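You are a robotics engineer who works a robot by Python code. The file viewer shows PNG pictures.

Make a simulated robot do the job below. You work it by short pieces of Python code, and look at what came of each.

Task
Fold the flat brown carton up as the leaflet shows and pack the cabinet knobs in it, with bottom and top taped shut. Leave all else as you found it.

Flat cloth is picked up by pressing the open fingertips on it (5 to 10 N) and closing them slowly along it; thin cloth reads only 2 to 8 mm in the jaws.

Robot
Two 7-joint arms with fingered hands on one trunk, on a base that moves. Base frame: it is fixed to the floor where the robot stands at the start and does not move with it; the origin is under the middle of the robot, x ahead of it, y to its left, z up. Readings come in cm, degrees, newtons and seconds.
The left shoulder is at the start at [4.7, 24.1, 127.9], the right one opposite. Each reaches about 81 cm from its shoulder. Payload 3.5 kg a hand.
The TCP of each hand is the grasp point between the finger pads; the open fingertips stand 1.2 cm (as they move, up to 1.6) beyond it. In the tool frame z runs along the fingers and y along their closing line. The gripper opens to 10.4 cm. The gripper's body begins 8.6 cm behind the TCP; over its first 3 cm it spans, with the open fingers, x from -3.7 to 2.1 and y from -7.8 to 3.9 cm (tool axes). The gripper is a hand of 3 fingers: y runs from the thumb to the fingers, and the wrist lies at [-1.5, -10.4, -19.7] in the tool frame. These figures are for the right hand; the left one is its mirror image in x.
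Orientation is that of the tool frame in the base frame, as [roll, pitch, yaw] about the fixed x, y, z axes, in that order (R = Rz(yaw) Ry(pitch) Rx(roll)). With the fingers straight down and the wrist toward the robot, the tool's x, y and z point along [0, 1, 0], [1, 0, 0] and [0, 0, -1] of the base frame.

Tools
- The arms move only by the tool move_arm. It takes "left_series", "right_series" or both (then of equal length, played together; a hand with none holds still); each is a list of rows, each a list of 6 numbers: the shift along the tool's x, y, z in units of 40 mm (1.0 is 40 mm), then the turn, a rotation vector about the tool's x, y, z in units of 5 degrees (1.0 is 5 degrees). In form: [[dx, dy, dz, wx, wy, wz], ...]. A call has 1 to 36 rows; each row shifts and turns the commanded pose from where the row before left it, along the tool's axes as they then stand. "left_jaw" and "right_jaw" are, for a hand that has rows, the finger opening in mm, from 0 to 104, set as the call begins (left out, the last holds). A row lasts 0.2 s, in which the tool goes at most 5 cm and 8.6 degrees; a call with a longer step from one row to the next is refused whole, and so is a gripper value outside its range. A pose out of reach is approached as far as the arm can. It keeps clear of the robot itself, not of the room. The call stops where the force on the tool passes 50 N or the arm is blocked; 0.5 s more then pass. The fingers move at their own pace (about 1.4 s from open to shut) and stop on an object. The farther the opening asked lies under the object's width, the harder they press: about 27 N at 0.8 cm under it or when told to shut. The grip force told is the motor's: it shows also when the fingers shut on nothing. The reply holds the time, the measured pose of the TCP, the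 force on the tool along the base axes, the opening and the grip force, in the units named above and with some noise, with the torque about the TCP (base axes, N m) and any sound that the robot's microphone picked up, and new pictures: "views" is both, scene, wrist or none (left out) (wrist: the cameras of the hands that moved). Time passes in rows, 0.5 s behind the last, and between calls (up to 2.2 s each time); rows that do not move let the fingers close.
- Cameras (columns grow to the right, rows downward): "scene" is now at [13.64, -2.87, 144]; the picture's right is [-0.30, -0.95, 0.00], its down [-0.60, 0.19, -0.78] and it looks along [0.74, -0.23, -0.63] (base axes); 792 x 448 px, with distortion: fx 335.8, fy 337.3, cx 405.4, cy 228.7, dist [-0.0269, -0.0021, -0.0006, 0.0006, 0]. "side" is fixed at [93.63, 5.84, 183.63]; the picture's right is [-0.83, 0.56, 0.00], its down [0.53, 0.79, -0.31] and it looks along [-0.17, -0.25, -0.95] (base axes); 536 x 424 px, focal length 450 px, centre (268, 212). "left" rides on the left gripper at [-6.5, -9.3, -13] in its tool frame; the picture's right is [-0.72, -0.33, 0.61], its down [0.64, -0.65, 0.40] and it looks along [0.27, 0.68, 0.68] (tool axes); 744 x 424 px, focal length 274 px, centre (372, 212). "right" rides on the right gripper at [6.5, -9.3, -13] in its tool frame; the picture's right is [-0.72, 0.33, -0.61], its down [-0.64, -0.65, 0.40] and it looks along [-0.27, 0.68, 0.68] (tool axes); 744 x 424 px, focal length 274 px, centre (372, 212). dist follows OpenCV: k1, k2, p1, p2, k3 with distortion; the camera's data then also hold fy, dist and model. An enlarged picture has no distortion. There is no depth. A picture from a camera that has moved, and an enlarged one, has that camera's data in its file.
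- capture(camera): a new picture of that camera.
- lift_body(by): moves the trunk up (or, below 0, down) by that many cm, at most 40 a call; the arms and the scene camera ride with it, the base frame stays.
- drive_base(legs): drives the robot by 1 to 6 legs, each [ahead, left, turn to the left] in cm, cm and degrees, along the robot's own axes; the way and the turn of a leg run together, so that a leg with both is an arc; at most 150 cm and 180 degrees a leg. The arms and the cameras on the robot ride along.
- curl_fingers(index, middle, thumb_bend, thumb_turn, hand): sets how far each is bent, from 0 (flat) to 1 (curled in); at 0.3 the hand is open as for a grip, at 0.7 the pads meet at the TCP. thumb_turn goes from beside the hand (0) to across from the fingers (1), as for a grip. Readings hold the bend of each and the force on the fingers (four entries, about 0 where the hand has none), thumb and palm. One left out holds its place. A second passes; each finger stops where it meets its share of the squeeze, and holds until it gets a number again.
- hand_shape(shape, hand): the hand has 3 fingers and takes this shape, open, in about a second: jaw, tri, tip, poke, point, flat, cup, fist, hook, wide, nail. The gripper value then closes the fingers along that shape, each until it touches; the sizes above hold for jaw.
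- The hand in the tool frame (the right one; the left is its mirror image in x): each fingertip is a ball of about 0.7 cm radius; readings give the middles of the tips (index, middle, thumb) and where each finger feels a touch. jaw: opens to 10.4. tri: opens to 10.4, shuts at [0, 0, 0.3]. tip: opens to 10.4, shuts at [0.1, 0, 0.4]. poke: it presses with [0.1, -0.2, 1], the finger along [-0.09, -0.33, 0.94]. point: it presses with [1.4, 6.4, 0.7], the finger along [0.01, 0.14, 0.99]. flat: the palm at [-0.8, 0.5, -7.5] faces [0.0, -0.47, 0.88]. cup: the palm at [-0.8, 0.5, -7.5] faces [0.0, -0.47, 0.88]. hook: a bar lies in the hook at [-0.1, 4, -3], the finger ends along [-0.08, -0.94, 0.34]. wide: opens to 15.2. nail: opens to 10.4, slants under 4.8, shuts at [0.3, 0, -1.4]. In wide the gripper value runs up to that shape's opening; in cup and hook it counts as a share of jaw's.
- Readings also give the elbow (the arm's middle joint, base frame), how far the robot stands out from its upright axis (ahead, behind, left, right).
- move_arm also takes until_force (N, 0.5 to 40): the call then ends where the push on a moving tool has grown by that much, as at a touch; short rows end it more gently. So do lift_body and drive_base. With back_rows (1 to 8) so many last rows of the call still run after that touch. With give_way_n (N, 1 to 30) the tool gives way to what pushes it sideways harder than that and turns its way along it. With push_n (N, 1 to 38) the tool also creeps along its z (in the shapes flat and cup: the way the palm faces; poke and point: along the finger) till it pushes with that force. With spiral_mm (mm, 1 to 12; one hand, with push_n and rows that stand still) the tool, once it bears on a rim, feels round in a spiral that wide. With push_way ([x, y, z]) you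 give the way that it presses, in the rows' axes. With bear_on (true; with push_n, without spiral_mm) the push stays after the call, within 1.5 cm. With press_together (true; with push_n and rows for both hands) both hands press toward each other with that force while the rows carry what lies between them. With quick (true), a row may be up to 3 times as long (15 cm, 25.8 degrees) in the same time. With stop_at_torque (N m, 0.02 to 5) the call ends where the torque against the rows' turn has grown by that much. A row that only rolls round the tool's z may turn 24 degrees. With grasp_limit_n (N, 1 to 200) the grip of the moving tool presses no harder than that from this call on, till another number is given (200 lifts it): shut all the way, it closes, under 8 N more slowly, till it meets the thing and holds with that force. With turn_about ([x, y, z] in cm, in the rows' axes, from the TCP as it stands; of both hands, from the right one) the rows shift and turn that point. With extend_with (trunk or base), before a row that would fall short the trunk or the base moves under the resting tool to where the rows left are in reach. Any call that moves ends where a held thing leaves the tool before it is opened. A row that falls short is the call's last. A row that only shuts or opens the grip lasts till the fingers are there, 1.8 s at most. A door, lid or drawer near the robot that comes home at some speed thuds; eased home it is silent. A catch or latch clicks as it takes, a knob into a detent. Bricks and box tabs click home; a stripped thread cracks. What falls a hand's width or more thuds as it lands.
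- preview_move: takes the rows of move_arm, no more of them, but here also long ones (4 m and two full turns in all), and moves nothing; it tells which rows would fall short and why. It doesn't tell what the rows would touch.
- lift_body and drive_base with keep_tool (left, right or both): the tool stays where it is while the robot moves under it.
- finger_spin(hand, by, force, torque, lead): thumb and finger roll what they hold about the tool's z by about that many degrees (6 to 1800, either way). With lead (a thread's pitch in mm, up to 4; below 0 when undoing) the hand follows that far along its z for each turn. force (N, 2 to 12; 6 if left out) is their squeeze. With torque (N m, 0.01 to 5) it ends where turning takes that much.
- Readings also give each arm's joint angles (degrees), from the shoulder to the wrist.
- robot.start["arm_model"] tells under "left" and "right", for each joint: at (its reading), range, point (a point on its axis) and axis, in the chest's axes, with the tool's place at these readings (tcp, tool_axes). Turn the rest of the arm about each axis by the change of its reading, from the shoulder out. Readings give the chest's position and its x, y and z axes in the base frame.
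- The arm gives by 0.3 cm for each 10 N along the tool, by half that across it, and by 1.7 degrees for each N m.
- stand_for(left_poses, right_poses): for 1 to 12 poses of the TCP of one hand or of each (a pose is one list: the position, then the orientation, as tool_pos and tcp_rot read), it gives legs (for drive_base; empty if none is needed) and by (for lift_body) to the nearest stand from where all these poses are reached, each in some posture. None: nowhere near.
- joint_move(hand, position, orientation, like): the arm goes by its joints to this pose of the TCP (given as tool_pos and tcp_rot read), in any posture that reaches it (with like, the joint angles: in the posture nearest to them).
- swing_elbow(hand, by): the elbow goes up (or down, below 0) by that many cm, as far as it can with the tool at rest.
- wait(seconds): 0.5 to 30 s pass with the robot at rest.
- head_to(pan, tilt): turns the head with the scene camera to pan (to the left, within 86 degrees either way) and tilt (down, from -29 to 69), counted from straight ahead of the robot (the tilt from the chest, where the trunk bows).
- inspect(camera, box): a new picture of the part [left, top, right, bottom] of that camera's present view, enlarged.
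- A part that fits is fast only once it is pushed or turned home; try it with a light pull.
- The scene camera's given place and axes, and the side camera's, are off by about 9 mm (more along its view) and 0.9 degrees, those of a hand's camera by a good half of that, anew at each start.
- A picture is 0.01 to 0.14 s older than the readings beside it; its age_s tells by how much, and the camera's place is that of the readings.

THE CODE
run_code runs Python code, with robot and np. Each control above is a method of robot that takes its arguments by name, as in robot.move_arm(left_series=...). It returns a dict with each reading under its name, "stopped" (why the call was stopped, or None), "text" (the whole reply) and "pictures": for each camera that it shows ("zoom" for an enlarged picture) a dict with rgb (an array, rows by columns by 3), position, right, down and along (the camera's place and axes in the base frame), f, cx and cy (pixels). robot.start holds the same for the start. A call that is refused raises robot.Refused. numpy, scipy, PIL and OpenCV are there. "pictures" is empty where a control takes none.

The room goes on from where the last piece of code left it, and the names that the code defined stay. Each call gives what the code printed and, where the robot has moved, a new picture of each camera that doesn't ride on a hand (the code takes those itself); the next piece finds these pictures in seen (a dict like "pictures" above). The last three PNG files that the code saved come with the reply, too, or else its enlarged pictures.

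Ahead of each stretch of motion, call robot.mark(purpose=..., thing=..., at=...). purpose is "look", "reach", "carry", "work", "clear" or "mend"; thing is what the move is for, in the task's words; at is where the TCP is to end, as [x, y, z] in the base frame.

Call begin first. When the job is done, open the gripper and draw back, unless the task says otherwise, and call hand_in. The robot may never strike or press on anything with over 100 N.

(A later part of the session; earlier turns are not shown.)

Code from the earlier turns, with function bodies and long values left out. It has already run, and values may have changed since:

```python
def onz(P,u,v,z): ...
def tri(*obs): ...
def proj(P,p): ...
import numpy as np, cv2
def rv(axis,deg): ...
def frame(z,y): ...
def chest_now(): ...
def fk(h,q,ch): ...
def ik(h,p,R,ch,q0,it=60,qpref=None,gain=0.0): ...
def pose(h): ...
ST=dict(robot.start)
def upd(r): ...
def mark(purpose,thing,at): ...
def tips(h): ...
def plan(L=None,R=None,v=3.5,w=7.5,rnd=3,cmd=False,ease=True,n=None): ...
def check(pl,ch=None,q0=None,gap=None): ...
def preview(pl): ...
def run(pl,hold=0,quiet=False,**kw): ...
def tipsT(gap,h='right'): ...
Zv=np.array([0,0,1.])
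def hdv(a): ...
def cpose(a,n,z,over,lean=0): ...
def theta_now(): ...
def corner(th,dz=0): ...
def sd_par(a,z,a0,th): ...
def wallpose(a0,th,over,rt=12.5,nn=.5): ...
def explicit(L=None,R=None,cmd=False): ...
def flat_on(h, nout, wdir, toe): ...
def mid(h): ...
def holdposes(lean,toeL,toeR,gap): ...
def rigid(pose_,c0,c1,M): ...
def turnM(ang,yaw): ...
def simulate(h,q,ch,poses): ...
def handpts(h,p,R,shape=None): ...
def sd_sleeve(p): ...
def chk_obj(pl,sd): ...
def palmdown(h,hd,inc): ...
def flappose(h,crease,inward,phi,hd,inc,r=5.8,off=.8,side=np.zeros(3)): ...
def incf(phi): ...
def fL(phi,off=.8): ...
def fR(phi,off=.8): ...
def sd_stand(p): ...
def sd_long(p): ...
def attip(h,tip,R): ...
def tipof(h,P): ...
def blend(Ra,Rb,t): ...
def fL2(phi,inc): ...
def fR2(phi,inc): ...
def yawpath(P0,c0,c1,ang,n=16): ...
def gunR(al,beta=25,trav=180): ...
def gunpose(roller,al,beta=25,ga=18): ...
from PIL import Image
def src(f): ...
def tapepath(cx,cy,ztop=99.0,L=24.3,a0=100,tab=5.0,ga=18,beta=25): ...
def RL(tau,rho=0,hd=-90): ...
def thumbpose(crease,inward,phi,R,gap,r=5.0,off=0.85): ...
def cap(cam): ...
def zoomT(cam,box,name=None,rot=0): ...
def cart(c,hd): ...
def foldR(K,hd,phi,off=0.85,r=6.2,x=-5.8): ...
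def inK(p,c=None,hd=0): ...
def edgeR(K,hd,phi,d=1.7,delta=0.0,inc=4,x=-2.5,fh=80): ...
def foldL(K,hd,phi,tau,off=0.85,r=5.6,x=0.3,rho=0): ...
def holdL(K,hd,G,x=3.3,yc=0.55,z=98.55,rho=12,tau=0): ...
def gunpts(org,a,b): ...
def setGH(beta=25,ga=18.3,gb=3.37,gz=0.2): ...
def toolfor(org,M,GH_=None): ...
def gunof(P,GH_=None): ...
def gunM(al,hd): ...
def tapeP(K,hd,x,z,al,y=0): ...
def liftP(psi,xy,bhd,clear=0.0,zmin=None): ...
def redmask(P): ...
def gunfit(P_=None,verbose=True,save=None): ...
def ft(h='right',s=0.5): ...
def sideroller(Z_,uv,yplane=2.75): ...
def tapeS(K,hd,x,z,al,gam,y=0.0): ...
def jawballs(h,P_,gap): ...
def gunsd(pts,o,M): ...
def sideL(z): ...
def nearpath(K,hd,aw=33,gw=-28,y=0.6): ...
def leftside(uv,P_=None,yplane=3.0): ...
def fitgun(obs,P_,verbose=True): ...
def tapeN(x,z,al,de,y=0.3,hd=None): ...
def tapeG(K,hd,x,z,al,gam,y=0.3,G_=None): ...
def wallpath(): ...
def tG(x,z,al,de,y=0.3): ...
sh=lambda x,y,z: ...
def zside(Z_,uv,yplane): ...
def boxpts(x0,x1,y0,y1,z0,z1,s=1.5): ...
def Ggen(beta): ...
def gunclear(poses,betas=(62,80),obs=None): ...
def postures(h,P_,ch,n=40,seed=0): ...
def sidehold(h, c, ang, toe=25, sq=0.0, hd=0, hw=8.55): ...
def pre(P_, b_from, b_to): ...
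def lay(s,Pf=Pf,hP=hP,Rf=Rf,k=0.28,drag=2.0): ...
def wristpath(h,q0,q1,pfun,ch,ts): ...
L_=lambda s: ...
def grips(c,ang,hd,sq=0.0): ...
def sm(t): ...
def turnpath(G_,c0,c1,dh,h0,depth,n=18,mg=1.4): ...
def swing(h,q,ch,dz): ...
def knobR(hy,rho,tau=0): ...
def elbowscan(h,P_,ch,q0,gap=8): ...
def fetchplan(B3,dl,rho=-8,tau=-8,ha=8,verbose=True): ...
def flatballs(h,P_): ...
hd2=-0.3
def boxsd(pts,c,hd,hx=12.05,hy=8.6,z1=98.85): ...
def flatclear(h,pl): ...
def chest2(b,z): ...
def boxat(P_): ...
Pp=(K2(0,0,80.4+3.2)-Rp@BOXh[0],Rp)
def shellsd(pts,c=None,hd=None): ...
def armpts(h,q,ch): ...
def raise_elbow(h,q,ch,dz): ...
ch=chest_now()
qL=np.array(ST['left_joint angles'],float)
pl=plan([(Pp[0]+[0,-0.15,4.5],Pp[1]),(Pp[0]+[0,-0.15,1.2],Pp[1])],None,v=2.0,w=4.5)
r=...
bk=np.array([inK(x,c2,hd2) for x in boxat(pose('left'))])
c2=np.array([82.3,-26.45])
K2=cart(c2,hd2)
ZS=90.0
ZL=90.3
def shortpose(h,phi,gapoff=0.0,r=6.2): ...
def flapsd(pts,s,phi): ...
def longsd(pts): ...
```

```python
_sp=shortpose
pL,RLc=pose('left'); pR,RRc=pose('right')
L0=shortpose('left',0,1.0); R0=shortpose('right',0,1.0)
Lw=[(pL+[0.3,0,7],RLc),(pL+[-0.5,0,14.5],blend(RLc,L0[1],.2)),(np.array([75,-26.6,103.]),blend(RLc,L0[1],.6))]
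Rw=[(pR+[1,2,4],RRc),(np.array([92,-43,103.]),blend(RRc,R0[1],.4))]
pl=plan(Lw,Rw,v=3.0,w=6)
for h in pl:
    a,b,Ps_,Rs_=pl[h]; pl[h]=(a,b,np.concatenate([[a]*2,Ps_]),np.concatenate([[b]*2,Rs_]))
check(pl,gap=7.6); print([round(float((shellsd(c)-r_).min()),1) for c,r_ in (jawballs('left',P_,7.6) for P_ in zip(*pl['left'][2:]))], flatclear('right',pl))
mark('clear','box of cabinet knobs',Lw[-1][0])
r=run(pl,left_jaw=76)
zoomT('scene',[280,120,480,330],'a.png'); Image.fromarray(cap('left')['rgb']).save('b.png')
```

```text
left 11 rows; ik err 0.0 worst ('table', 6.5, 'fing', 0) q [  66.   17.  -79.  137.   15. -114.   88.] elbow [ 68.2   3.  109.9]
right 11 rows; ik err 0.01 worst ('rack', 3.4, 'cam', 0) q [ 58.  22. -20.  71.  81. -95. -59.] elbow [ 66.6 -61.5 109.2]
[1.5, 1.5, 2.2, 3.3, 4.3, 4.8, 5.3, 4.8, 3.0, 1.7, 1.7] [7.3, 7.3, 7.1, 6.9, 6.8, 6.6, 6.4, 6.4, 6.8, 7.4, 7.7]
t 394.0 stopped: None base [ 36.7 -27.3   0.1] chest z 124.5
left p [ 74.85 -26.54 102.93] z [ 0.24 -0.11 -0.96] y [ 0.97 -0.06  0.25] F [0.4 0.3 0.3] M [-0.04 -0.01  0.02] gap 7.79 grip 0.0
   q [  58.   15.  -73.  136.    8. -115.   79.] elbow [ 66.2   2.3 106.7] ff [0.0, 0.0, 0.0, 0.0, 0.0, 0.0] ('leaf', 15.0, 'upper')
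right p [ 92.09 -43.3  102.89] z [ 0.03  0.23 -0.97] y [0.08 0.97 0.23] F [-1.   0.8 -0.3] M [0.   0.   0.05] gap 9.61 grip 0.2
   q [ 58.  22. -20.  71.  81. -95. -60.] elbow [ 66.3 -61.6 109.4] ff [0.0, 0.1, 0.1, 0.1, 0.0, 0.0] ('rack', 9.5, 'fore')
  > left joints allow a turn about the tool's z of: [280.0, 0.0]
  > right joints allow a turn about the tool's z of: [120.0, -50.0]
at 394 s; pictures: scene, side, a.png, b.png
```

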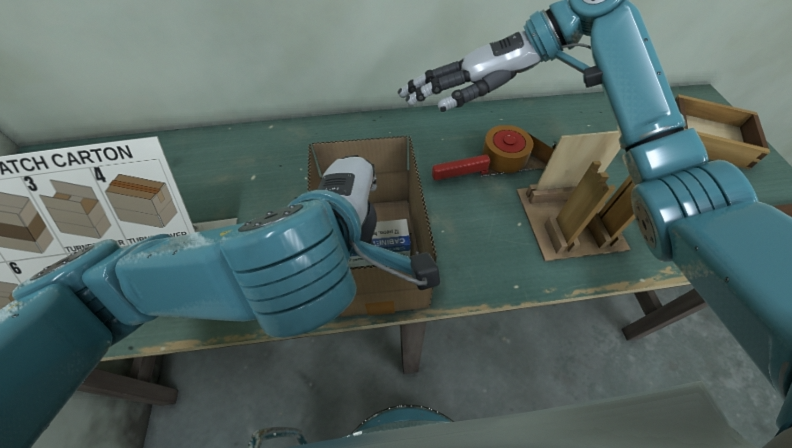

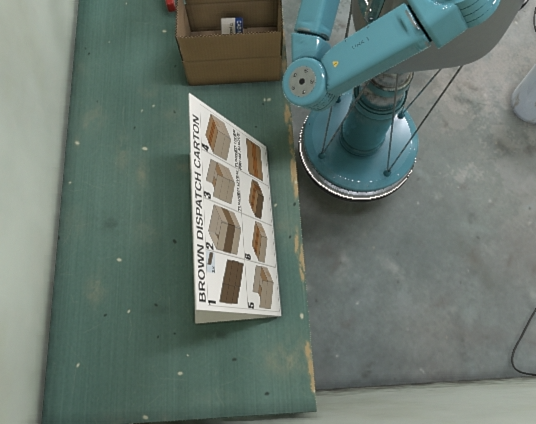

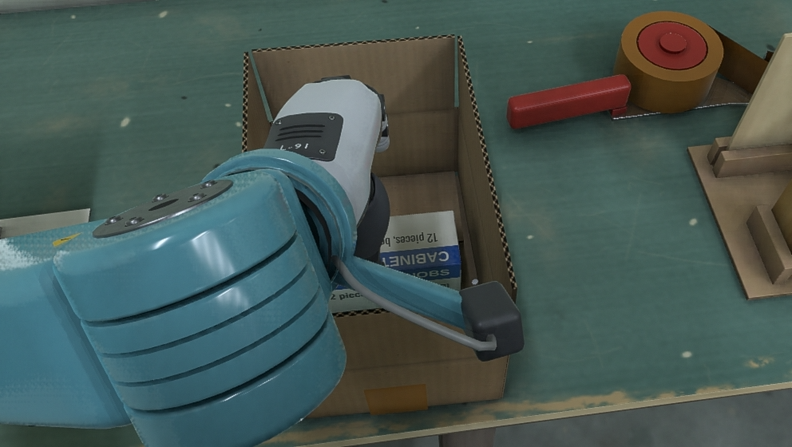

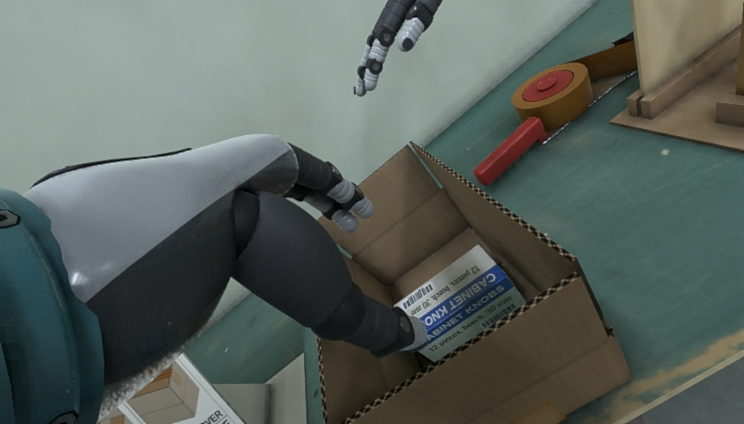

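```python
def shortpose(h,phi,gapoff=0.0,r=6.2,hL=(-60,-35),tL=(25,8,-8)):
    s=1 if h=='right' else -1; t=np.radians(phi); inward=-s*hdv(hd2); cr=K2(s*11.85,0.3*s,ZS)
    e=inward*np.sin(t)+Zv*np.cos(t); no=-inward*np.cos(t)+Zv*np.sin(t)
    if h=='right': R=RL(np.interp(phi,[0,70,135],[10,0,-15]),np.interp(phi,[0,60,135],[9,0,-4]),hd2+88)
    else: R=RL(np.interp(phi,[0,60,135],tL),np.interp(phi,[0,135],[0,-3]),hd2+np.interp(phi,[0,135],hL))
    T=tipsT(0,h)@R.T; k=np.argmin(T@no); w=np.exp(-(T@no-(T@no).min())/0.4); tm=(T*w[:,None]).sum(0)/w.sum()
    return cr+r*e+(0.88+gapoff)*no-T[k]@no*no-tm@e*e,R
ch=chest_now(); qL=np.array(ST['left_joint angles'],float); pL,RLc=pose('left')
for hL,tL in (((-60,-30),(25,8,-8)),((-75,-40),(25,8,-10)),((-45,-20),(28,10,-8))):
    SP=lambda phi,g=0: shortpose('left',phi,g,hL=hL,tL=tL); L0=SP(0,1.0)
    p1=plan([(np.array([69.5,-26.3,102.]),blend(RLc,L0[1],.7)),L0]+[SP(p) for p in (0,20,40,60,80,100,120,135)],None,v=2,w=6,rnd=1)
    print(hL,simulate('left',qL,ch,list(zip(*p1['left'][2:])))); preview(p1)
    o=[]
    for phi in (0,30,60,90,115,135):
        c,rr=jawballs('left',SP(phi),0); c_,r_=jawballs('right',shortpose('right',phi),0)
        o.append((round(float((flapsd(c,-1,phi)-rr).min()),1),round(float((longsd(c)-rr).min()),1),round(float((np.linalg.norm(c[:,None]-c_[None],axis=2)-rr[:,None]-r_[None]).min()),1)))
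    print(o)
```

```text
(-60, -30) (array([  86.28,   20.25, -113.64,  111.29,   40.68,  -57.61,   81.07]), {'step': 9, 'margin': 0, 'err': 3.84, 'min6': 44, 'worst': ('table', 7.6, 'fing')})
left hand would fall short: row 4, 5, 6, 7, 8, 9, 10 (row 4: joint 4 at its end (1 is at the shoulder); short by 0.7 cm and 6.0 degrees; another posture of the arm reaches the last pose; with extend_with the robot looks for a place from which the rows are in reach)
left fingertips at the last pose, as now bent (base frame): [[53.6, -65.9, 85.7], [55.1, -65.0, 85.6], [49.7, -57.6, 87.0]]
[(-0.5, 4.5, 21.2), (-0.2, 3.5, 14.1), (-0.0, 3.1, 8.0), (-0.1, 2.9, 4.2), (-0.2, 2.4, 3.2), (-0.2, 2.3, 3.0)]
(-75, -40) (array([  86.21,   21.07, -112.27,  108.81,   47.59,  -52.55,   65.77]), {'step': 9, 'margin': 0, 'err': 2.13, 'min6': 21, 'worst': ('table', 7.4, 'fing')})
left hand would fall short: row 5, 6, 7, 8, 9, 10, 11, 12 (row 5: joint 4 at its end (1 is at the shoulder); short by 0.6 cm and 5.0 degrees; another posture of the arm reaches the last pose; with extend_with the robot looks for a place from which the rows are in reach)
left fingertips at the last pose, as now bent (base frame): [[52.8, -66.0, 85.5], [54.4, -65.4, 85.4], [50.4, -57.2, 87.1]]
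[(-0.4, 3.1, 21.0), (-0.2, 2.7, 13.9), (-0.1, 2.6, 7.8), (-0.0, 2.3, 4.1), (-0.2, 2.3, 3.0), (-0.2, 2.4, 2.5)]
(-45, -20) (array([  84.43,   18.99, -111.99,  111.78,   38.8 ,  -65.05,   90.78]), {'step': 12, 'margin': 0, 'err': 4.67, 'min6': 65, 'worst': ('table', 7.6, 'fing')})
left hand would fall short: row 3, 4, 5, 6, 7, 8 (row 3: the arm would meet the robot's body; short by 0.8 cm and 4.0 degrees; another posture of the arm reaches the last pose; with extend_with the robot looks for a place from which the rows are in reach)
left fingertips at the last pose, as now bent (base frame): [[54.4, -65.6, 85.7], [55.7, -64.5, 85.6], [49.1, -58.1, 87.0]]
[(-0.4, 5.8, 21.6), (-0.1, 4.4, 14.6), (-0.0, 3.8, 8.2), (-0.1, 3.6, 4.4), (-0.2, 2.8, 3.4), (-0.2, 2.7, 3.1)]
at 394 s; pictures: scene, side
```

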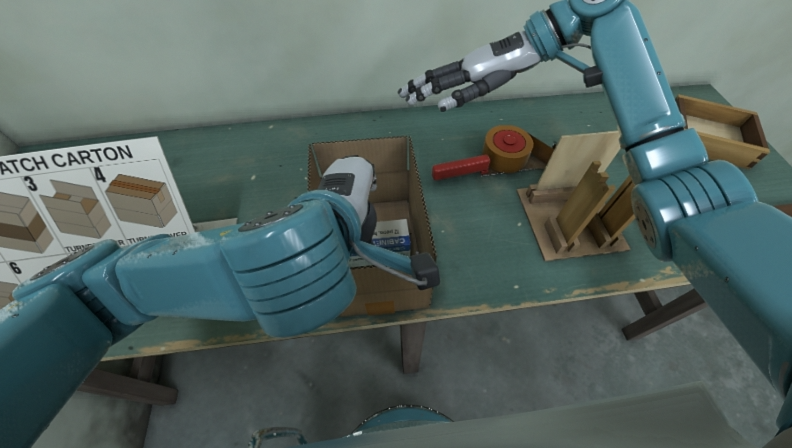

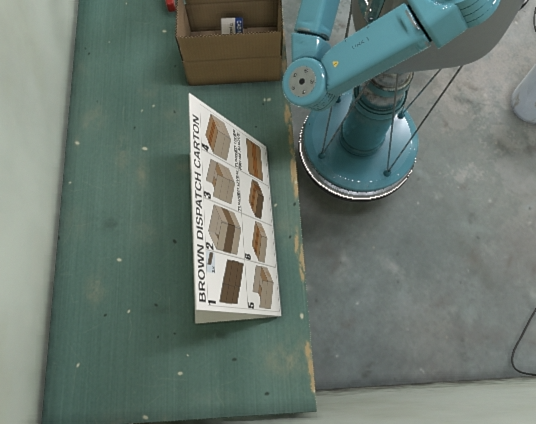

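```python
for hL,tL in (((-90,-60),(0,0,-12)),((-80,-40),(-3,-3,-10)),((-100,-60),(0,-2,-12))):
    SP=lambda phi,g=0: shortpose('left',phi,g,hL=hL,tL=tL); L0=SP(0,0.9)
    p1=plan([(np.array([74,-26.6,103.]),blend(RLc,L0[1],.45)),(np.array([69,-26.6,101.5]),blend(RLc,L0[1],.92)),L0]+[SP(p) for p in (0,20,40,60,80,100,120,135)],None,v=2,w=7,rnd=1)
    print(hL,simulate('left',qL,ch,list(zip(*p1['left'][2:])))); preview(p1)
    o=[]
    for phi in (0,30,60,90,115,135):
        c,rr=jawballs('left',SP(phi),0); c_,r_=jawballs('right',shortpose('right',phi),0)
        o.append((round(float((flapsd(c,-1,phi)-rr).min()),1),round(float((longsd(c)-rr).min()),1),round(float((np.linalg.norm(c[:,None]-c_[None],axis=2)-rr[:,None]-r_[None]).min()),1)))
    print(o)
```

```text
(-90, -60) (array([ 59.53,  23.05, -78.45, 103.59,  52.66, -68.96,  17.41]), {'step': 7, 'margin': 2, 'err': 0.0, 'min6': 64, 'worst': ('table', 7.3, 'fing')})
every row is in reach
left fingertips at the last pose, as now bent (base frame): [[51.2, -66.0, 85.4], [52.9, -66.0, 85.3], [51.9, -57.0, 87.3]]
[(-0.5, 4.2, 19.2), (-0.2, 4.0, 11.9), (-0.1, 3.6, 6.4), (0.0, 2.6, 3.4), (-0.1, 2.9, 2.4), (-0.1, 2.6, 1.9)]
(-80, -40) (array([ 53.09,  22.92, -74.42, 108.82,  37.79, -75.39,  38.91]), {'step': 7, 'margin': 2, 'err': 0.0, 'min6': 72, 'worst': ('table', 7.4, 'fing')})
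every row is in reach
left fingertips at the last pose, as now bent (base frame): [[52.8, -66.0, 85.5], [54.4, -65.4, 85.5], [50.4, -57.2, 87.2]]
[(-0.8, 4.2, 18.8), (-0.2, 3.8, 11.5), (-0.1, 3.6, 6.2), (0.0, 3.2, 3.4), (-0.2, 2.8, 2.9), (-0.2, 2.4, 2.5)]
(-100, -60) (array([ 60.81,  23.28, -79.99, 103.59,  53.27, -67.93,  18.24]), {'step': 8, 'margin': 2, 'err': 0.0, 'min6': 64, 'worst': ('table', 7.3, 'fing')})
every row is in reach
left fingertips at the last pose, as now bent (base frame): [[51.2, -66.0, 85.4], [52.9, -66.0, 85.3], [51.9, -57.0, 87.4]]
[(-0.3, 4.1, 19.3), (-0.2, 4.0, 11.9), (-0.1, 3.5, 6.2), (0.0, 2.8, 3.3), (-0.1, 3.0, 2.3), (-0.1, 2.6, 1.9)]
at 394 s; pictures: scene, side
```

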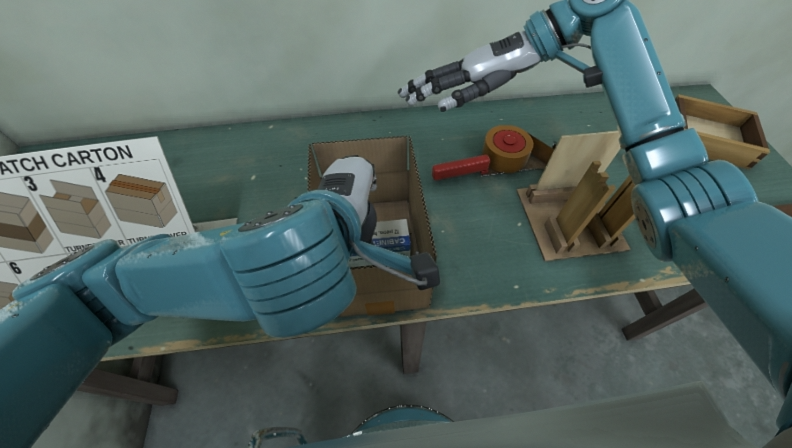

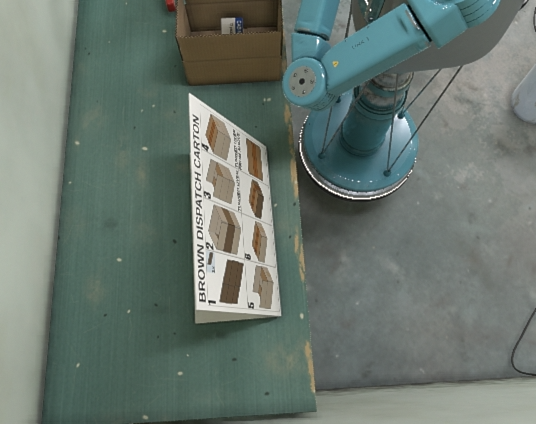

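```python
HL,TL=(-85,-35),(0,-2,-10)
SPL=lambda phi,g=0: shortpose('left',phi,g,hL=HL,tL=TL); SPR=lambda phi,g=0: shortpose('right',phi,g)
L0=SPL(0,1.3); R0=SPR(0,0.9)
mark('reach','short top flaps',L0[0])
upd(robot.hand_shape(shape='jaw',hand='right'))
pL,RLc=pose('left'); pR,RRc=pose('right')
pl=plan([(np.array([74,-26.6,103.]),blend(RLc,L0[1],.45)),(np.array([68.3,-26.6,101.8]),blend(RLc,L0[1],.92)),L0],
        [(np.array([95.5,-34,103.]),blend(RRc,R0[1],.5)),(np.array([97,-28,101.]),blend(RRc,R0[1],.9)),R0],v=2.4,w=7,rnd=1.5)
check(pl,gap=1); preview(pl)
for h in pl: print([round(float((shellsd(c)-r_).min()),1) for c,r_ in (jawballs(h,P_,max(0,(7.8 if h=='left' else 10.4)-1.3*i)) for i,P_ in enumerate(zip(*pl[h][2:])))])
```

```text
left 14 rows; ik err 0.0 worst ('leaf', 15.1, 'upper', 0) q [ 63.  33. -74. 130.  64. -68.   5.] elbow [ 65.   11.1 110.4]
right 14 rows; ik err 2.31 worst ('rack', 9.5, 'fore', 0) q [ 79.  -7. -28.  14.  73. -80. -77.] elbow [ 71.5 -45.8 118.4]
right hand would fall short: row 10, 11, 12, 13 (row 10: the arm is stretched; short by 0.7 cm and 1.0 degrees; the last pose is in reach with the trunk moved by -5.0 cm; with extend_with the robot looks for a place from which the rows are in reach)
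left fingertips at the last pose, as now bent (base frame): [[41.9, -60.9, 96.3], [43.5, -61.7, 96.3], [46.5, -52.9, 96.3]]
right fingertips at the last pose, as now bent (base frame): [[72.7, -66.1, 97.3], [74.1, -67.0, 97.0], [66.7, -75.8, 95.3]]
[1.6, 1.9, 2.3, 2.6, 3.1, 3.3, 3.0, 2.4, 2.1, 2.0, 1.8, 0.5, 0.6, 0.6]
[4.4, 4.1, 3.9, 3.8, 3.6, 3.1, 2.4, 2.3, 2.3, 2.0, 1.4, 0.9, 0.7, 0.6]
at 395 s; pictures: scene, side
```

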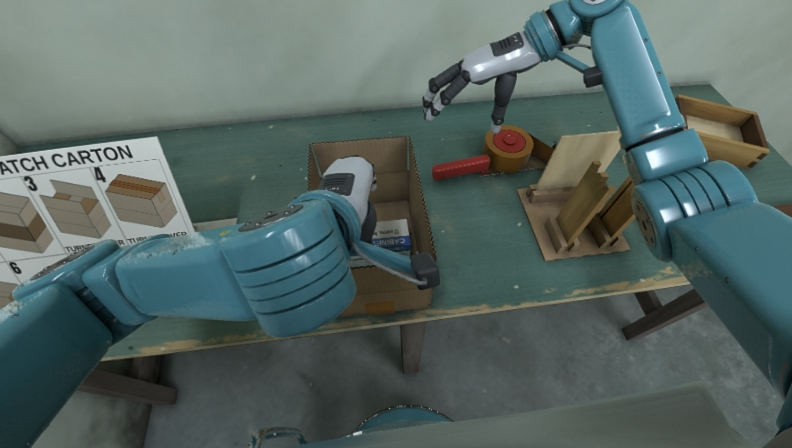

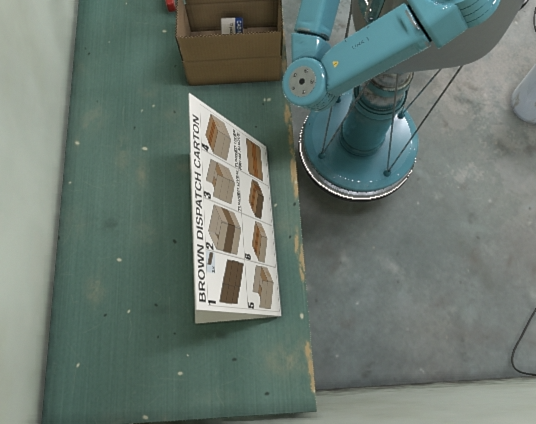

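```python
def shortpose(h,phi,gapoff=0.0,r=6.3):
    s=1 if h=='right' else -1; t=np.radians(phi); inward=-s*hdv(hd2); I=lambda xs,ys: np.interp(phi,xs,ys)
    cr=K2(s*11.85,I([0,100],[-1.5,0.3]) if s>0 else -0.3,ZS)
    e=inward*np.sin(t)+Zv*np.cos(t); no=-inward*np.cos(t)+Zv*np.sin(t)
    if h=='right': R=RL(I([0,70,135],[14,2,-15]),I([0,60,135],[-3,-3,-4]),hd2+I([0,70],[78,88]))
    else: R=RL(I([0,60,135],TL),I([0,135],[0,-3]),hd2+I([0,135],HL))
    T=tipsT(0,h)@R.T; k=np.argmin(T@no); w=np.exp(-(T@no-(T@no).min())/0.4); tm=(T*w[:,None]).sum(0)/w.sum()
    p=cr+r*e+0.88*no-T[k]@no*no-tm@e*e
    c,rr=jawballs(h,(p,R),0); d=(flapsd(c,s,phi)-(rr-0.15)).min()
    return p+no*(gapoff+max(0,-d)),R
SPL=lambda phi,g=0: shortpose('left',phi,g); SPR=lambda phi,g=0: shortpose('right',phi,g)
L0=SPL(0,0.8); R0=SPR(0,0.8); print(np.round(L0[0],1),np.round(R0[0],1))
pl=plan([(np.array([74,-26.6,103.]),blend(RLc,L0[1],.45)),(np.array([68.0,-26.6,101.8]),blend(RLc,L0[1],.92)),L0],
        [(np.array([95.5,-35,102.8]),blend(RRc,R0[1],.5)),(np.array([97.1,-29.5,101.]),blend(RRc,R0[1],.9)),R0],v=2.4,w=7,rnd=1.5)
PH=[0,8,18,29,41,53,65,77,89,101,112,122,130,135]
pf=explicit(list(zip(*pl['left'][2:]))+[SPL(p) for p in PH],list(zip(*pl['right'][2:]))+[SPR(p) for p in PH])
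check(pf,gap=1); preview(pf)
for h in pl:
    print([round(float((shellsd(c)-r_).min()),1) for c,r_ in (jawballs(h,P_,max(0,(7.8 if h=='left' else 10.4)-1.3*i)) for i,P_ in enumerate(zip(*pl[h][2:])))])
    print(simulate(h,np.array(ST[h+'_joint angles'],float),ch,list(zip(*pf[h][2:]))))
o=[]
for phi in (0,30,60,90,115,135):
    c,rr=jawballs('left',SPL(phi),0); c_,r_=jawballs('right',SPR(phi),0)
    o.append((round(float((longsd(c)-rr).min()),1),round(float((longsd(c_)-r_).min()),1),round(float((np.linalg.norm(c[:,None]-c_[None],axis=2)-rr[:,None]-r_[None]).min()),1)))
print(o)
```

```text
[ 67.1 -26.7  96.7] [ 96.9 -28.   96.6]
left 28 rows; ik err 0.01 worst ('table', 7.9, 'fing', 27) q [ 53.  23. -75. 109.  36. -77.  45.] elbow [ 63.9   6.1 105.4]
right 28 rows; ik err 0.01 worst ('table', 7.8, 'fing', 27) q [ 55.   0. -49.  64.  49. -82. -46.] elbow [ 66.5 -49.  106.2]
every row is in reach
left fingertips at the last pose, as now bent (base frame): [[53.3, -66.0, 85.5], [54.8, -65.3, 85.4], [50.2, -57.5, 87.1]]
right fingertips at the last pose, as now bent (base frame): [[65.2, -61.9, 85.0], [66.6, -62.9, 85.0], [59.3, -71.4, 88.0]]
[1.6, 1.9, 2.3, 2.6, 3.1, 3.3, 3.0, 2.4, 2.1, 2.1, 1.9, 0.7, 0.7, 0.6]
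(array([ 53.38,  22.59, -75.31, 109.19,  35.51, -76.85,  44.94]), {'step': 7, 'margin': 2, 'err': 0.01, 'min6': 67, 'worst': ('table', 7.4, 'fing')})
[4.5, 4.1, 3.8, 3.7, 3.5, 3.3, 2.3, 2.1, 2.2, 2.1, 1.6, 1.3, 0.7, 0.6]
(array([ 55.27,   0.35, -48.7 ,  64.16,  48.67, -81.52, -45.98]), {'step': 4, 'margin': 21, 'err': 0.01, 'min6': 73, 'worst': ('table', 7.0, 'fing')})
[(4.4, 1.6, 15.8), (4.0, 2.3, 9.7), (3.6, 2.5, 6.2), (3.2, 2.0, 3.3), (2.8, 1.8, 2.8), (2.5, 1.5, 2.5)]
at 395 s; pictures: scene, side
```

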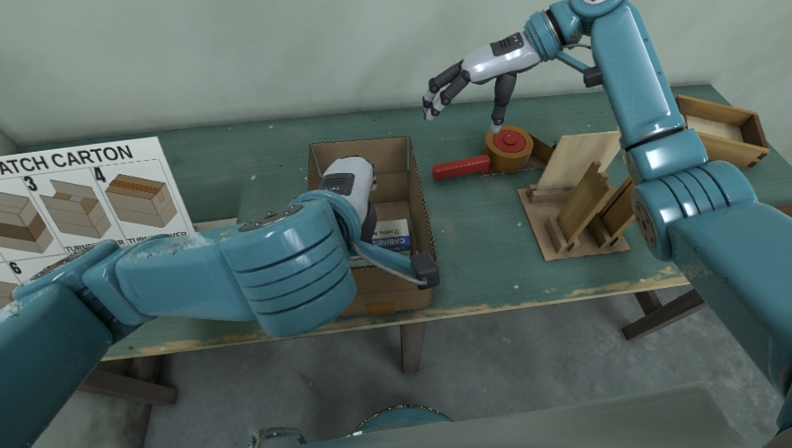

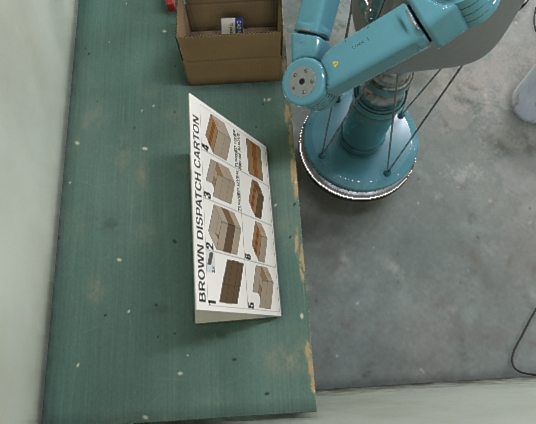

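```python
def SPL(phi,g=0):
    p,R=shortpose('left',phi,g); return p+hdv(hd2+90)*np.interp(phi,[0,100],[-1.0,0]),R
L0=SPL(0,0.7); R0=SPR(0,0.7)
pl=plan([(np.array([74,-26.8,103.]),blend(RLc,L0[1],.45)),(np.array([68.0,-27.4,101.8]),blend(RLc,L0[1],.92)),L0],
        [(np.array([95.5,-35,102.8]),blend(RRc,R0[1],.5)),(np.array([97.1,-29.5,101.]),blend(RRc,R0[1],.9)),R0],v=2.4,w=7,rnd=1.5)
r=run(pl,left_jaw=0,right_jaw=0)
for h in ('left','right'): print(h,[inK(t,c2,hd2) for t in tips(h)])
Image.fromarray(cap('left')['rgb']).save('a.png'); Image.fromarray(cap('right')['rgb']).save('b.png')
```

```text
t 398.3 stopped: None base [ 36.7 -27.3   0.1] chest z 124.48
left p [ 67.35 -27.71  96.68] z [ 0.01 -0.01 -1.  ] y [ 0.08 -1.    0.01] F [-1.2 -0.7  0.8] M [0.03 0.02 0.03] gap 0.0 grip 15.1
   q [ 63.  31. -74. 128.  63. -68.   5.] elbow [ 65.5  10.2 110.1] ff [0.0, 0.0, 0.0, 0.0, 0.1, 0.1] ('leaf', 17.4, 'upper')
right p [ 96.68 -27.89  96.77] z [ 0.1   0.23 -0.97] y [0.21 0.95 0.24] F [-0.4  0.3  0.5] M [-0.04 -0.03  0.02] gap 0.64 grip 0.0
   q [ 60.   4. -28.  57.  66. -73. -57.] elbow [ 68.  -51.6 108.7] ff [0.1, 0.1, 0.1, 0.0, 0.0, 0.0] ('rack', 11.6, 'upper')
  > left joints allow a turn about the tool's z of: [200.0, -20.0]
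  > right joints allow a turn about the tool's z of: [160.0, -20.0]
left [[-15.4, -1.7, 96.3], [-13.8, -1.5, 96.3], [-14.9, -0.8, 96.4]]
right [[14.0, -0.6, 96.4], [15.7, -0.4, 96.6], [14.1, -2.7, 96.2]]
at 398 s; pictures: scene, side, a.png, b.png
```

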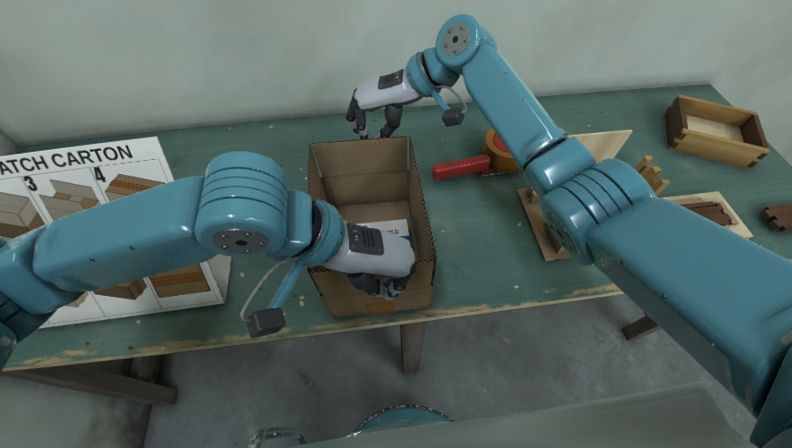

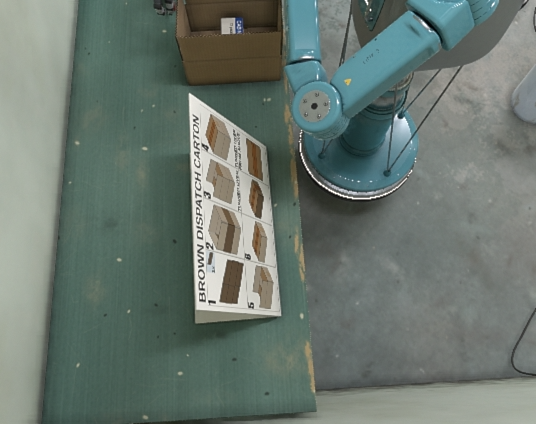

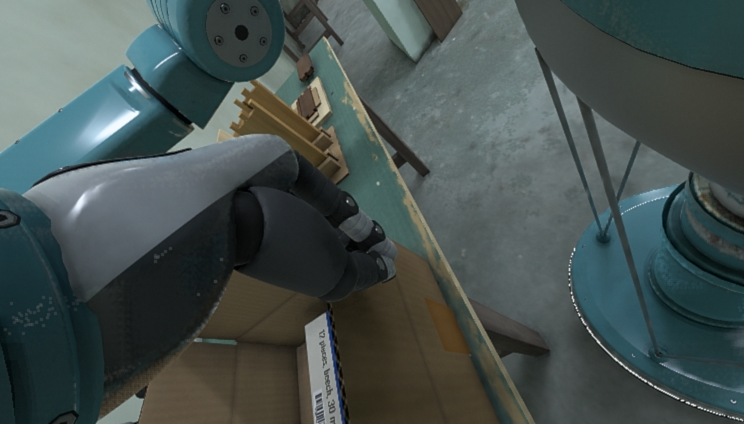

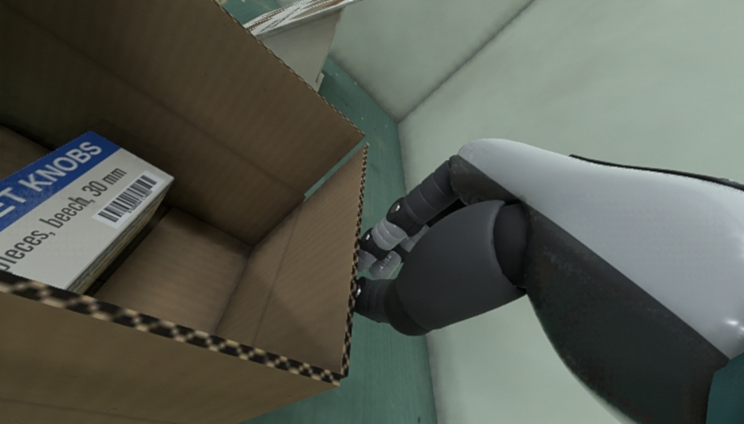

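```python
PH=[0,7,16,27,39,51,63,74,84]
pf=explicit([SPL(p) for p in PH],[SPR(p) for p in PH])
mark('work','short top flaps (fold in)',SPR(135)[0])
r=run(pf)
for h in ('left','right'): print(h,[inK(t,c2,hd2) for t in tips(h)])
Image.fromarray(cap('left')['rgb']).save('a.png'); Image.fromarray(cap('right')['rgb']).save('b.png')
```

```text
t 400.7 stopped: None base [ 36.7 -27.3   0.1] chest z 124.49
left p [ 75.97 -26.66  92.52] z [-0.08  0.05 -1.  ] y [ 0.58 -0.81 -0.08] F [-2.  -1.1  3.1] M [-0.   -0.01  0.02] gap 0.0 grip 14.6
   q [ 60.  27. -73. 115.  48. -72.  27.] elbow [ 65.4   8.4 108.4] ff [0.1, 0.1, 0.0, 0.1, 0.1, 0.0] ('table', 13.9, 'fing')
right p [ 88.07 -26.46  92.12] z [ 0.06 -0.03 -1.  ] y [ 0.05  1.   -0.03] F [2.1 0.1 2.7] M [ 0.03  0.02 -0.03] gap 0.02 grip 27.4
   q [ 52.   6. -40.  76.  57. -82. -47.] elbow [ 65.6 -52.2 105.6] ff [0.1, 0.0, 0.1, 0.1, 0.0, 0.1] ('rack', 11.2, 'upper')
  > left joints allow a turn about the tool's z of: [100.0, -100.0]
  > right joints allow a turn about the tool's z of: [70.0, -50.0]
left [[-6.5, -0.6, 92.1], [-5.4, 0.4, 92.3], [-6.6, 0.2, 92.4]]
right [[5.1, 0.2, 91.7], [6.8, -0.1, 92.0], [5.9, -0.1, 92.1]]
at 401 s; pictures: scene, side, a.png, b.png
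```

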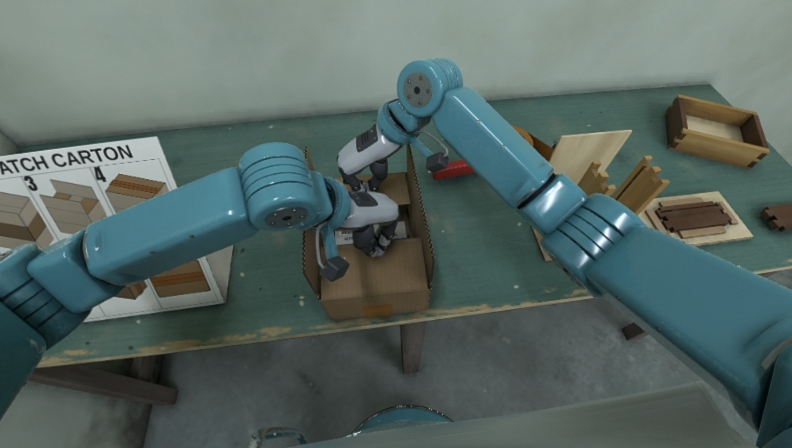

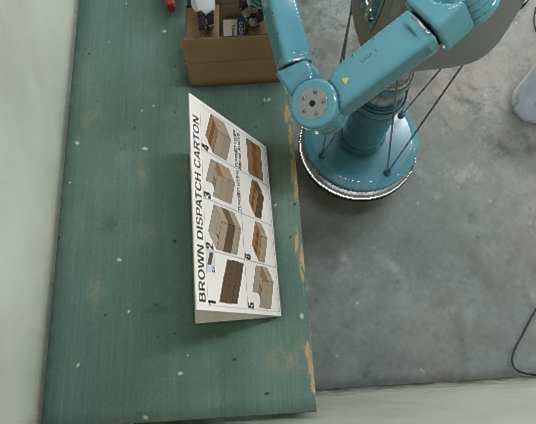

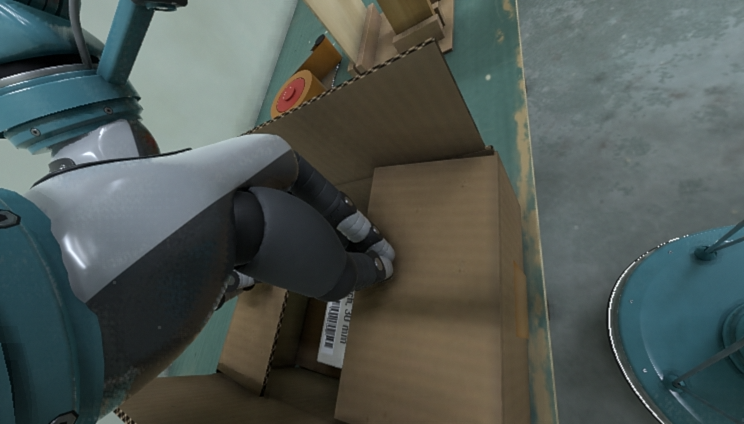

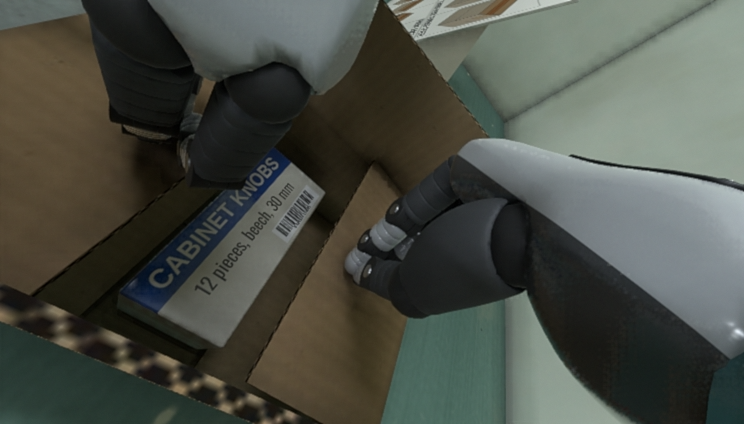

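```python
PH=[93,103,113,122,130,135]
pf=explicit([SPL(p) for p in PH],[SPR(p) for p in PH],cmd=True)
r=run(pf)
for h in ('left','right'): print(h,[inK(t,c2,hd2) for t in tips(h)])
Pl=cap('left'); Pr=cap('right'); Image.fromarray(Pl['rgb']).save('a.png'); Image.fromarray(Pr['rgb']).save('b.png'); Zc=zoomT('scene',[280,120,480,330],'c.png')
```

```text
t 402.4 stopped: None base [ 36.7 -27.3   0.1] chest z 124.43
left p [ 76.02 -26.7   86.79] z [-0.17  0.06 -0.98] y [ 0.8  -0.57 -0.18] F [2.1 0.1 1.1] M [0.02 0.   0.  ] gap 0.0 grip 14.7
   q [ 54.  23. -76. 109.  36. -77.  45.] elbow [ 63.9   6.1 105.8] ff [0.0, 0.1, 0.1, 0.0, 0.0, 0.0] ('table', 8.1, 'fing')
right p [ 87.82 -26.21  86.74] z [ 0.07 -0.26 -0.96] y [ 0.04  0.96 -0.26] F [-0.9  0.7  3.1] M [ 0.01 -0.04  0.  ] gap 0.02 grip 27.0
   q [ 55.   0. -49.  65.  48. -82. -46.] elbow [ 66.3 -49.2 106.1] ff [0.0, 0.1, 0.0, 0.0, 0.0, 0.1] ('table', 7.9, 'fing')
  > left joints allow a turn about the tool's z of: [90.0, -90.0]
  > right joints allow a turn about the tool's z of: [60.0, -30.0]
left [[-6.3, -0.7, 86.3], [-5.6, 0.6, 86.4], [-6.5, 0.1, 86.7]]
right [[4.9, 0.3, 86.3], [6.6, 0.2, 86.7], [5.6, 0.2, 86.7]]
at 402 s; pictures: scene, side, a.png, b.png, c.png
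```

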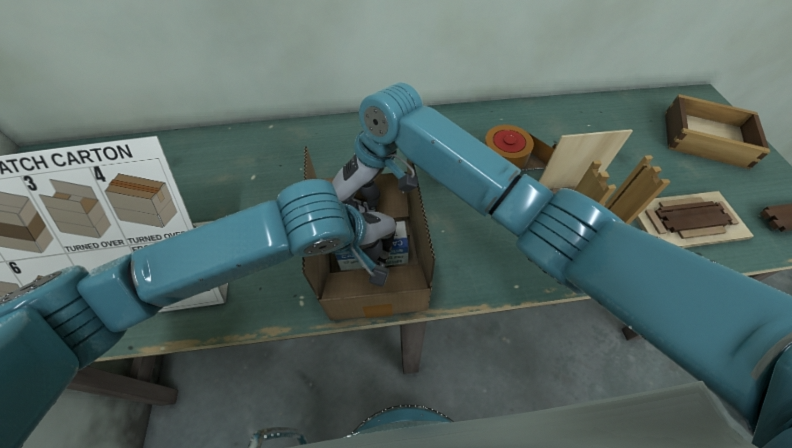

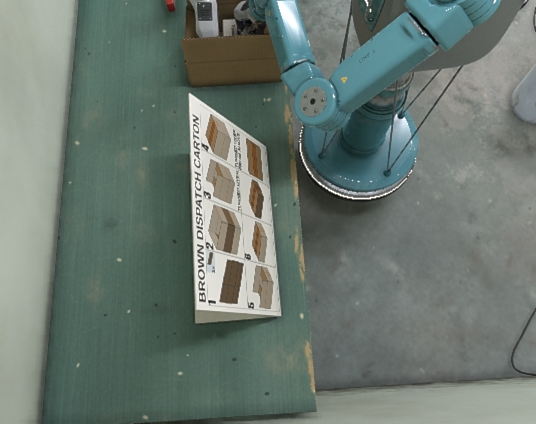

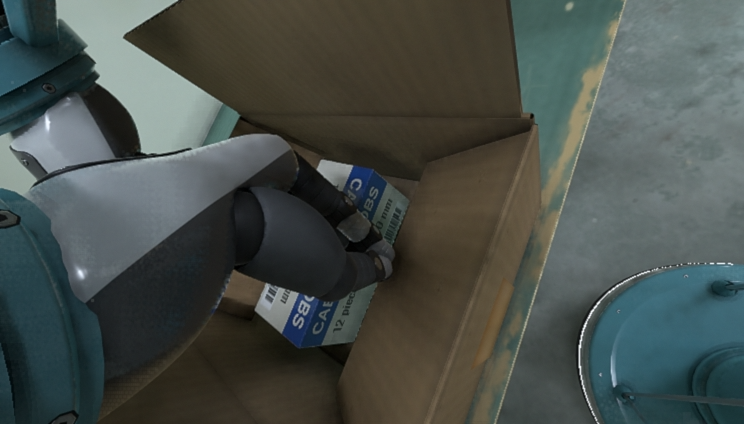

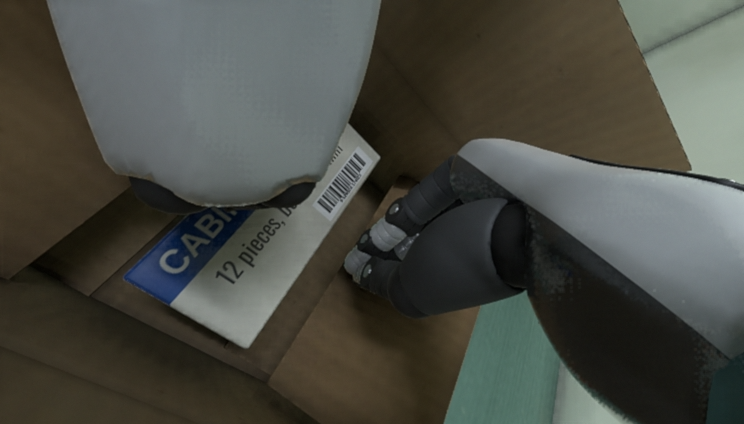

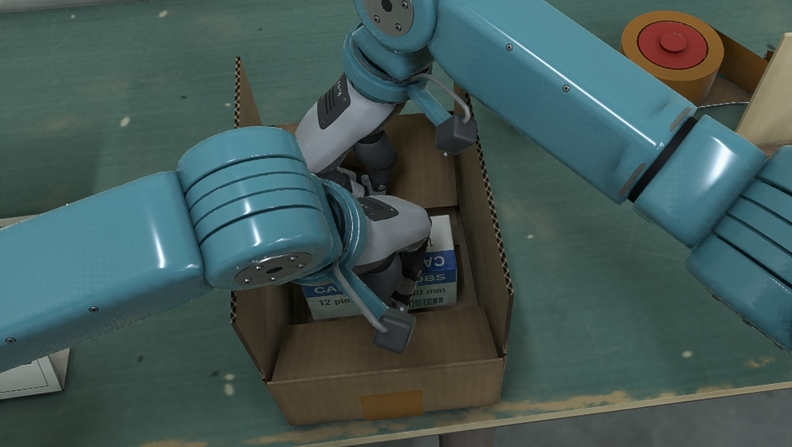

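```python
def fcorner(s,phi,y,r=8.5): t=np.radians(phi); return K2(s*(11.85-r*np.sin(t)),y,ZS+r*np.cos(t))
for phi in (120,125,130,135): print(phi,np.round(proj(Pl,fcorner(-1,phi,-8.0))[0]),np.round(proj(Pr,[fcorner(1,phi,-8.0),fcorner(1,phi,8.0)])).tolist())
print(np.round(proj(Pl,[K2(-12.05,-8.55,90.2),K2(-12.05,-8.55,80.1)])))
print('crease corners',[inK(onz(Zc,u,v,90.2),c2,hd2) for u,v in ((266,382),(505,356))],'feet',[inK(onz(Zc,u,v,80.1),c2,hd2) for u,v in ((291,425),(497,403))],'tops',[inK(onz(Zc,u,v,98.7),c2,hd2) for u,v in ((237,57),(232,320),(513,291))])
print(tri((Pl,426,160),(Zc,487,308)))
```

```text
120 [405. 153.] [[252.0, 413.0], [399.0, 173.0]]
125 [413. 158.] [[256.0, 411.0], [397.0, 179.0]]
130 [421. 162.] [[261.0, 410.0], [396.0, 185.0]]
135 [430. 167.] [[267.0, 409.0], [396.0, 191.0]]
[[516. 110.]
 [529. 196.]]
crease corners [[-12.6, 8.8, 90.2], [-12.8, -8.2, 90.2]] feet [[-12.5, 8.9, 80.1], [-12.8, -8.2, 80.1]] tops [[11.0, 9.5, 98.7], [-11.9, 9.0, 98.7], [-12.1, -8.3, 98.7]]
(array([ 76.25, -34.55,  84.8 ]), [0.19, 0.19])
at 402 s; pictures: none, as the robot has not moved
```

```python
def fingerR(hd,inc,roll=-3,h='right'):
    f=hdv(hd)*np.cos(np.radians(inc))-Zv*np.sin(np.radians(inc)); n=-(hdv(hd)*np.sin(np.radians(inc))+Zv*np.cos(np.radians(inc)))
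    R=frame(0.59*f+0.807*n,0.807*f-0.59*n); R2=rv(f,roll)@R
    if (R2[2,0]-R[2,0])*roll>0: R2=rv(f,-roll)@R      # roll<0 lifts the thumb side
    return R2
def edge2(K,hd,phi,d=1.7,delta=0.0,inc=12,x=-2.5,fh=80):
    t=np.radians(phi); E=K(x,-8.4+8.45*np.sin(t),ZL+8.45*np.cos(t)); R=fingerR(hd+fh,inc); i=np.radians(inc)
    f=hdv(hd+fh)*np.cos(i)-Zv*np.sin(i); nu=hdv(hd+fh)*np.sin(i)+Zv*np.cos(i)
    return attip('right',E+d*f+(0.8-delta)*nu,R)
c2=np.array([81.7,-26.15]); K2=cart(c2,hd2)
E0=edge2(K2,hd2,0,delta=-3.5); print(np.round(E0[0],1),np.round(E0[1],2))
pL,RLc=pose('left'); pR,RRc=pose('right')
Lh=(K2(-3.5,1.2,96.5),RL(0,0,hd2-22))
Lw=[(pL+[-0.45,0,-0.4],RLc),(pL+[0.3,0,4.5],RLc),Lh]
Rs=(np.array([82.5,-42,103.]),E0[1])
Rw=[(pR+[0.45,0,-0.4],RRc),(pR+[0,0,6],blend(RRc,Rs[1],.05)),(np.array([88,-27.5,100.]),blend(RRc,Rs[1],.3)),(np.array([86,-33,103.5]),blend(RRc,Rs[1],.6)),Rs]
pl=plan([Lw[1],Lw[2]],Rw[1:],v=2.8,w=6.5,rnd=2)
for h,w in (('left',Lw),('right',Rw)):
    a,b,Ps_,Rs_=pl[h]; pl[h]=(a,b,np.concatenate([[w[0][0]]*2,Ps_]),np.concatenate([[b]*2,Rs_]))
check(pl,gap=0); preview(pl)
for h in pl: print([round(float((longsd(c)-r_).min()),1) for c,r_ in (jawballs(h,P_,0) for P_ in zip(*pl[h][2:]))])
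print([round(float((np.linalg.norm(a[0][:,None]-b[0][None],axis=2)-a[1][:,None]-b[1][None]).min()),1) for a,b in zip((jawballs('left',P_,0) for P_ in zip(*pl['left'][2:])),(jawballs('right',P_,0) for P_ in zip(*pl['right'][2:])))])
```

```text
[ 77.7 -40.2  96.5] [[-0.98  0.19  0.03]
 [ 0.19  0.89  0.41]
 [ 0.05  0.41 -0.91]]
left 14 rows; ik err 0.01 worst ('table', 7.7, 'fing', 0) q [ 60.  24. -70. 123.  30. -92.  59.] elbow [ 65.6   7.  108.3]
right 14 rows; ik err 0.0 worst ('table', 7.4, 'fing', 0) q [ 35.  26.  -6. 102.  86. -91. -44.] elbow [ 58.  -63.8 101.7]
every row is in reach
left fingertips at the last pose, as now bent (base frame): [[54.7, -61.6, 95.9], [55.7, -60.6, 96.0], [54.7, -60.7, 96.1]]
right fingertips at the last pose, as now bent (base frame): [[49.7, -77.4, 102.7], [50.8, -78.7, 102.7], [50.1, -78.2, 102.8]]
[2.5, 2.5, 2.9, 3.4, 3.8, 3.8, 4.0, 4.3, 4.7, 4.8, 4.7, 4.7, 4.8, 4.9]
[1.0, 1.0, 2.1, 2.4, 3.0, 4.1, 4.5, 4.2, 3.1, 3.0, 3.4, 4.2, 5.8, 6.8]
[2.7, 2.7, 2.7, 3.8, 4.2, 4.7, 4.7, 4.2, 4.2, 4.9, 6.0, 8.0, 10.6, 12.0]
at 402 s; pictures: scene, side
```

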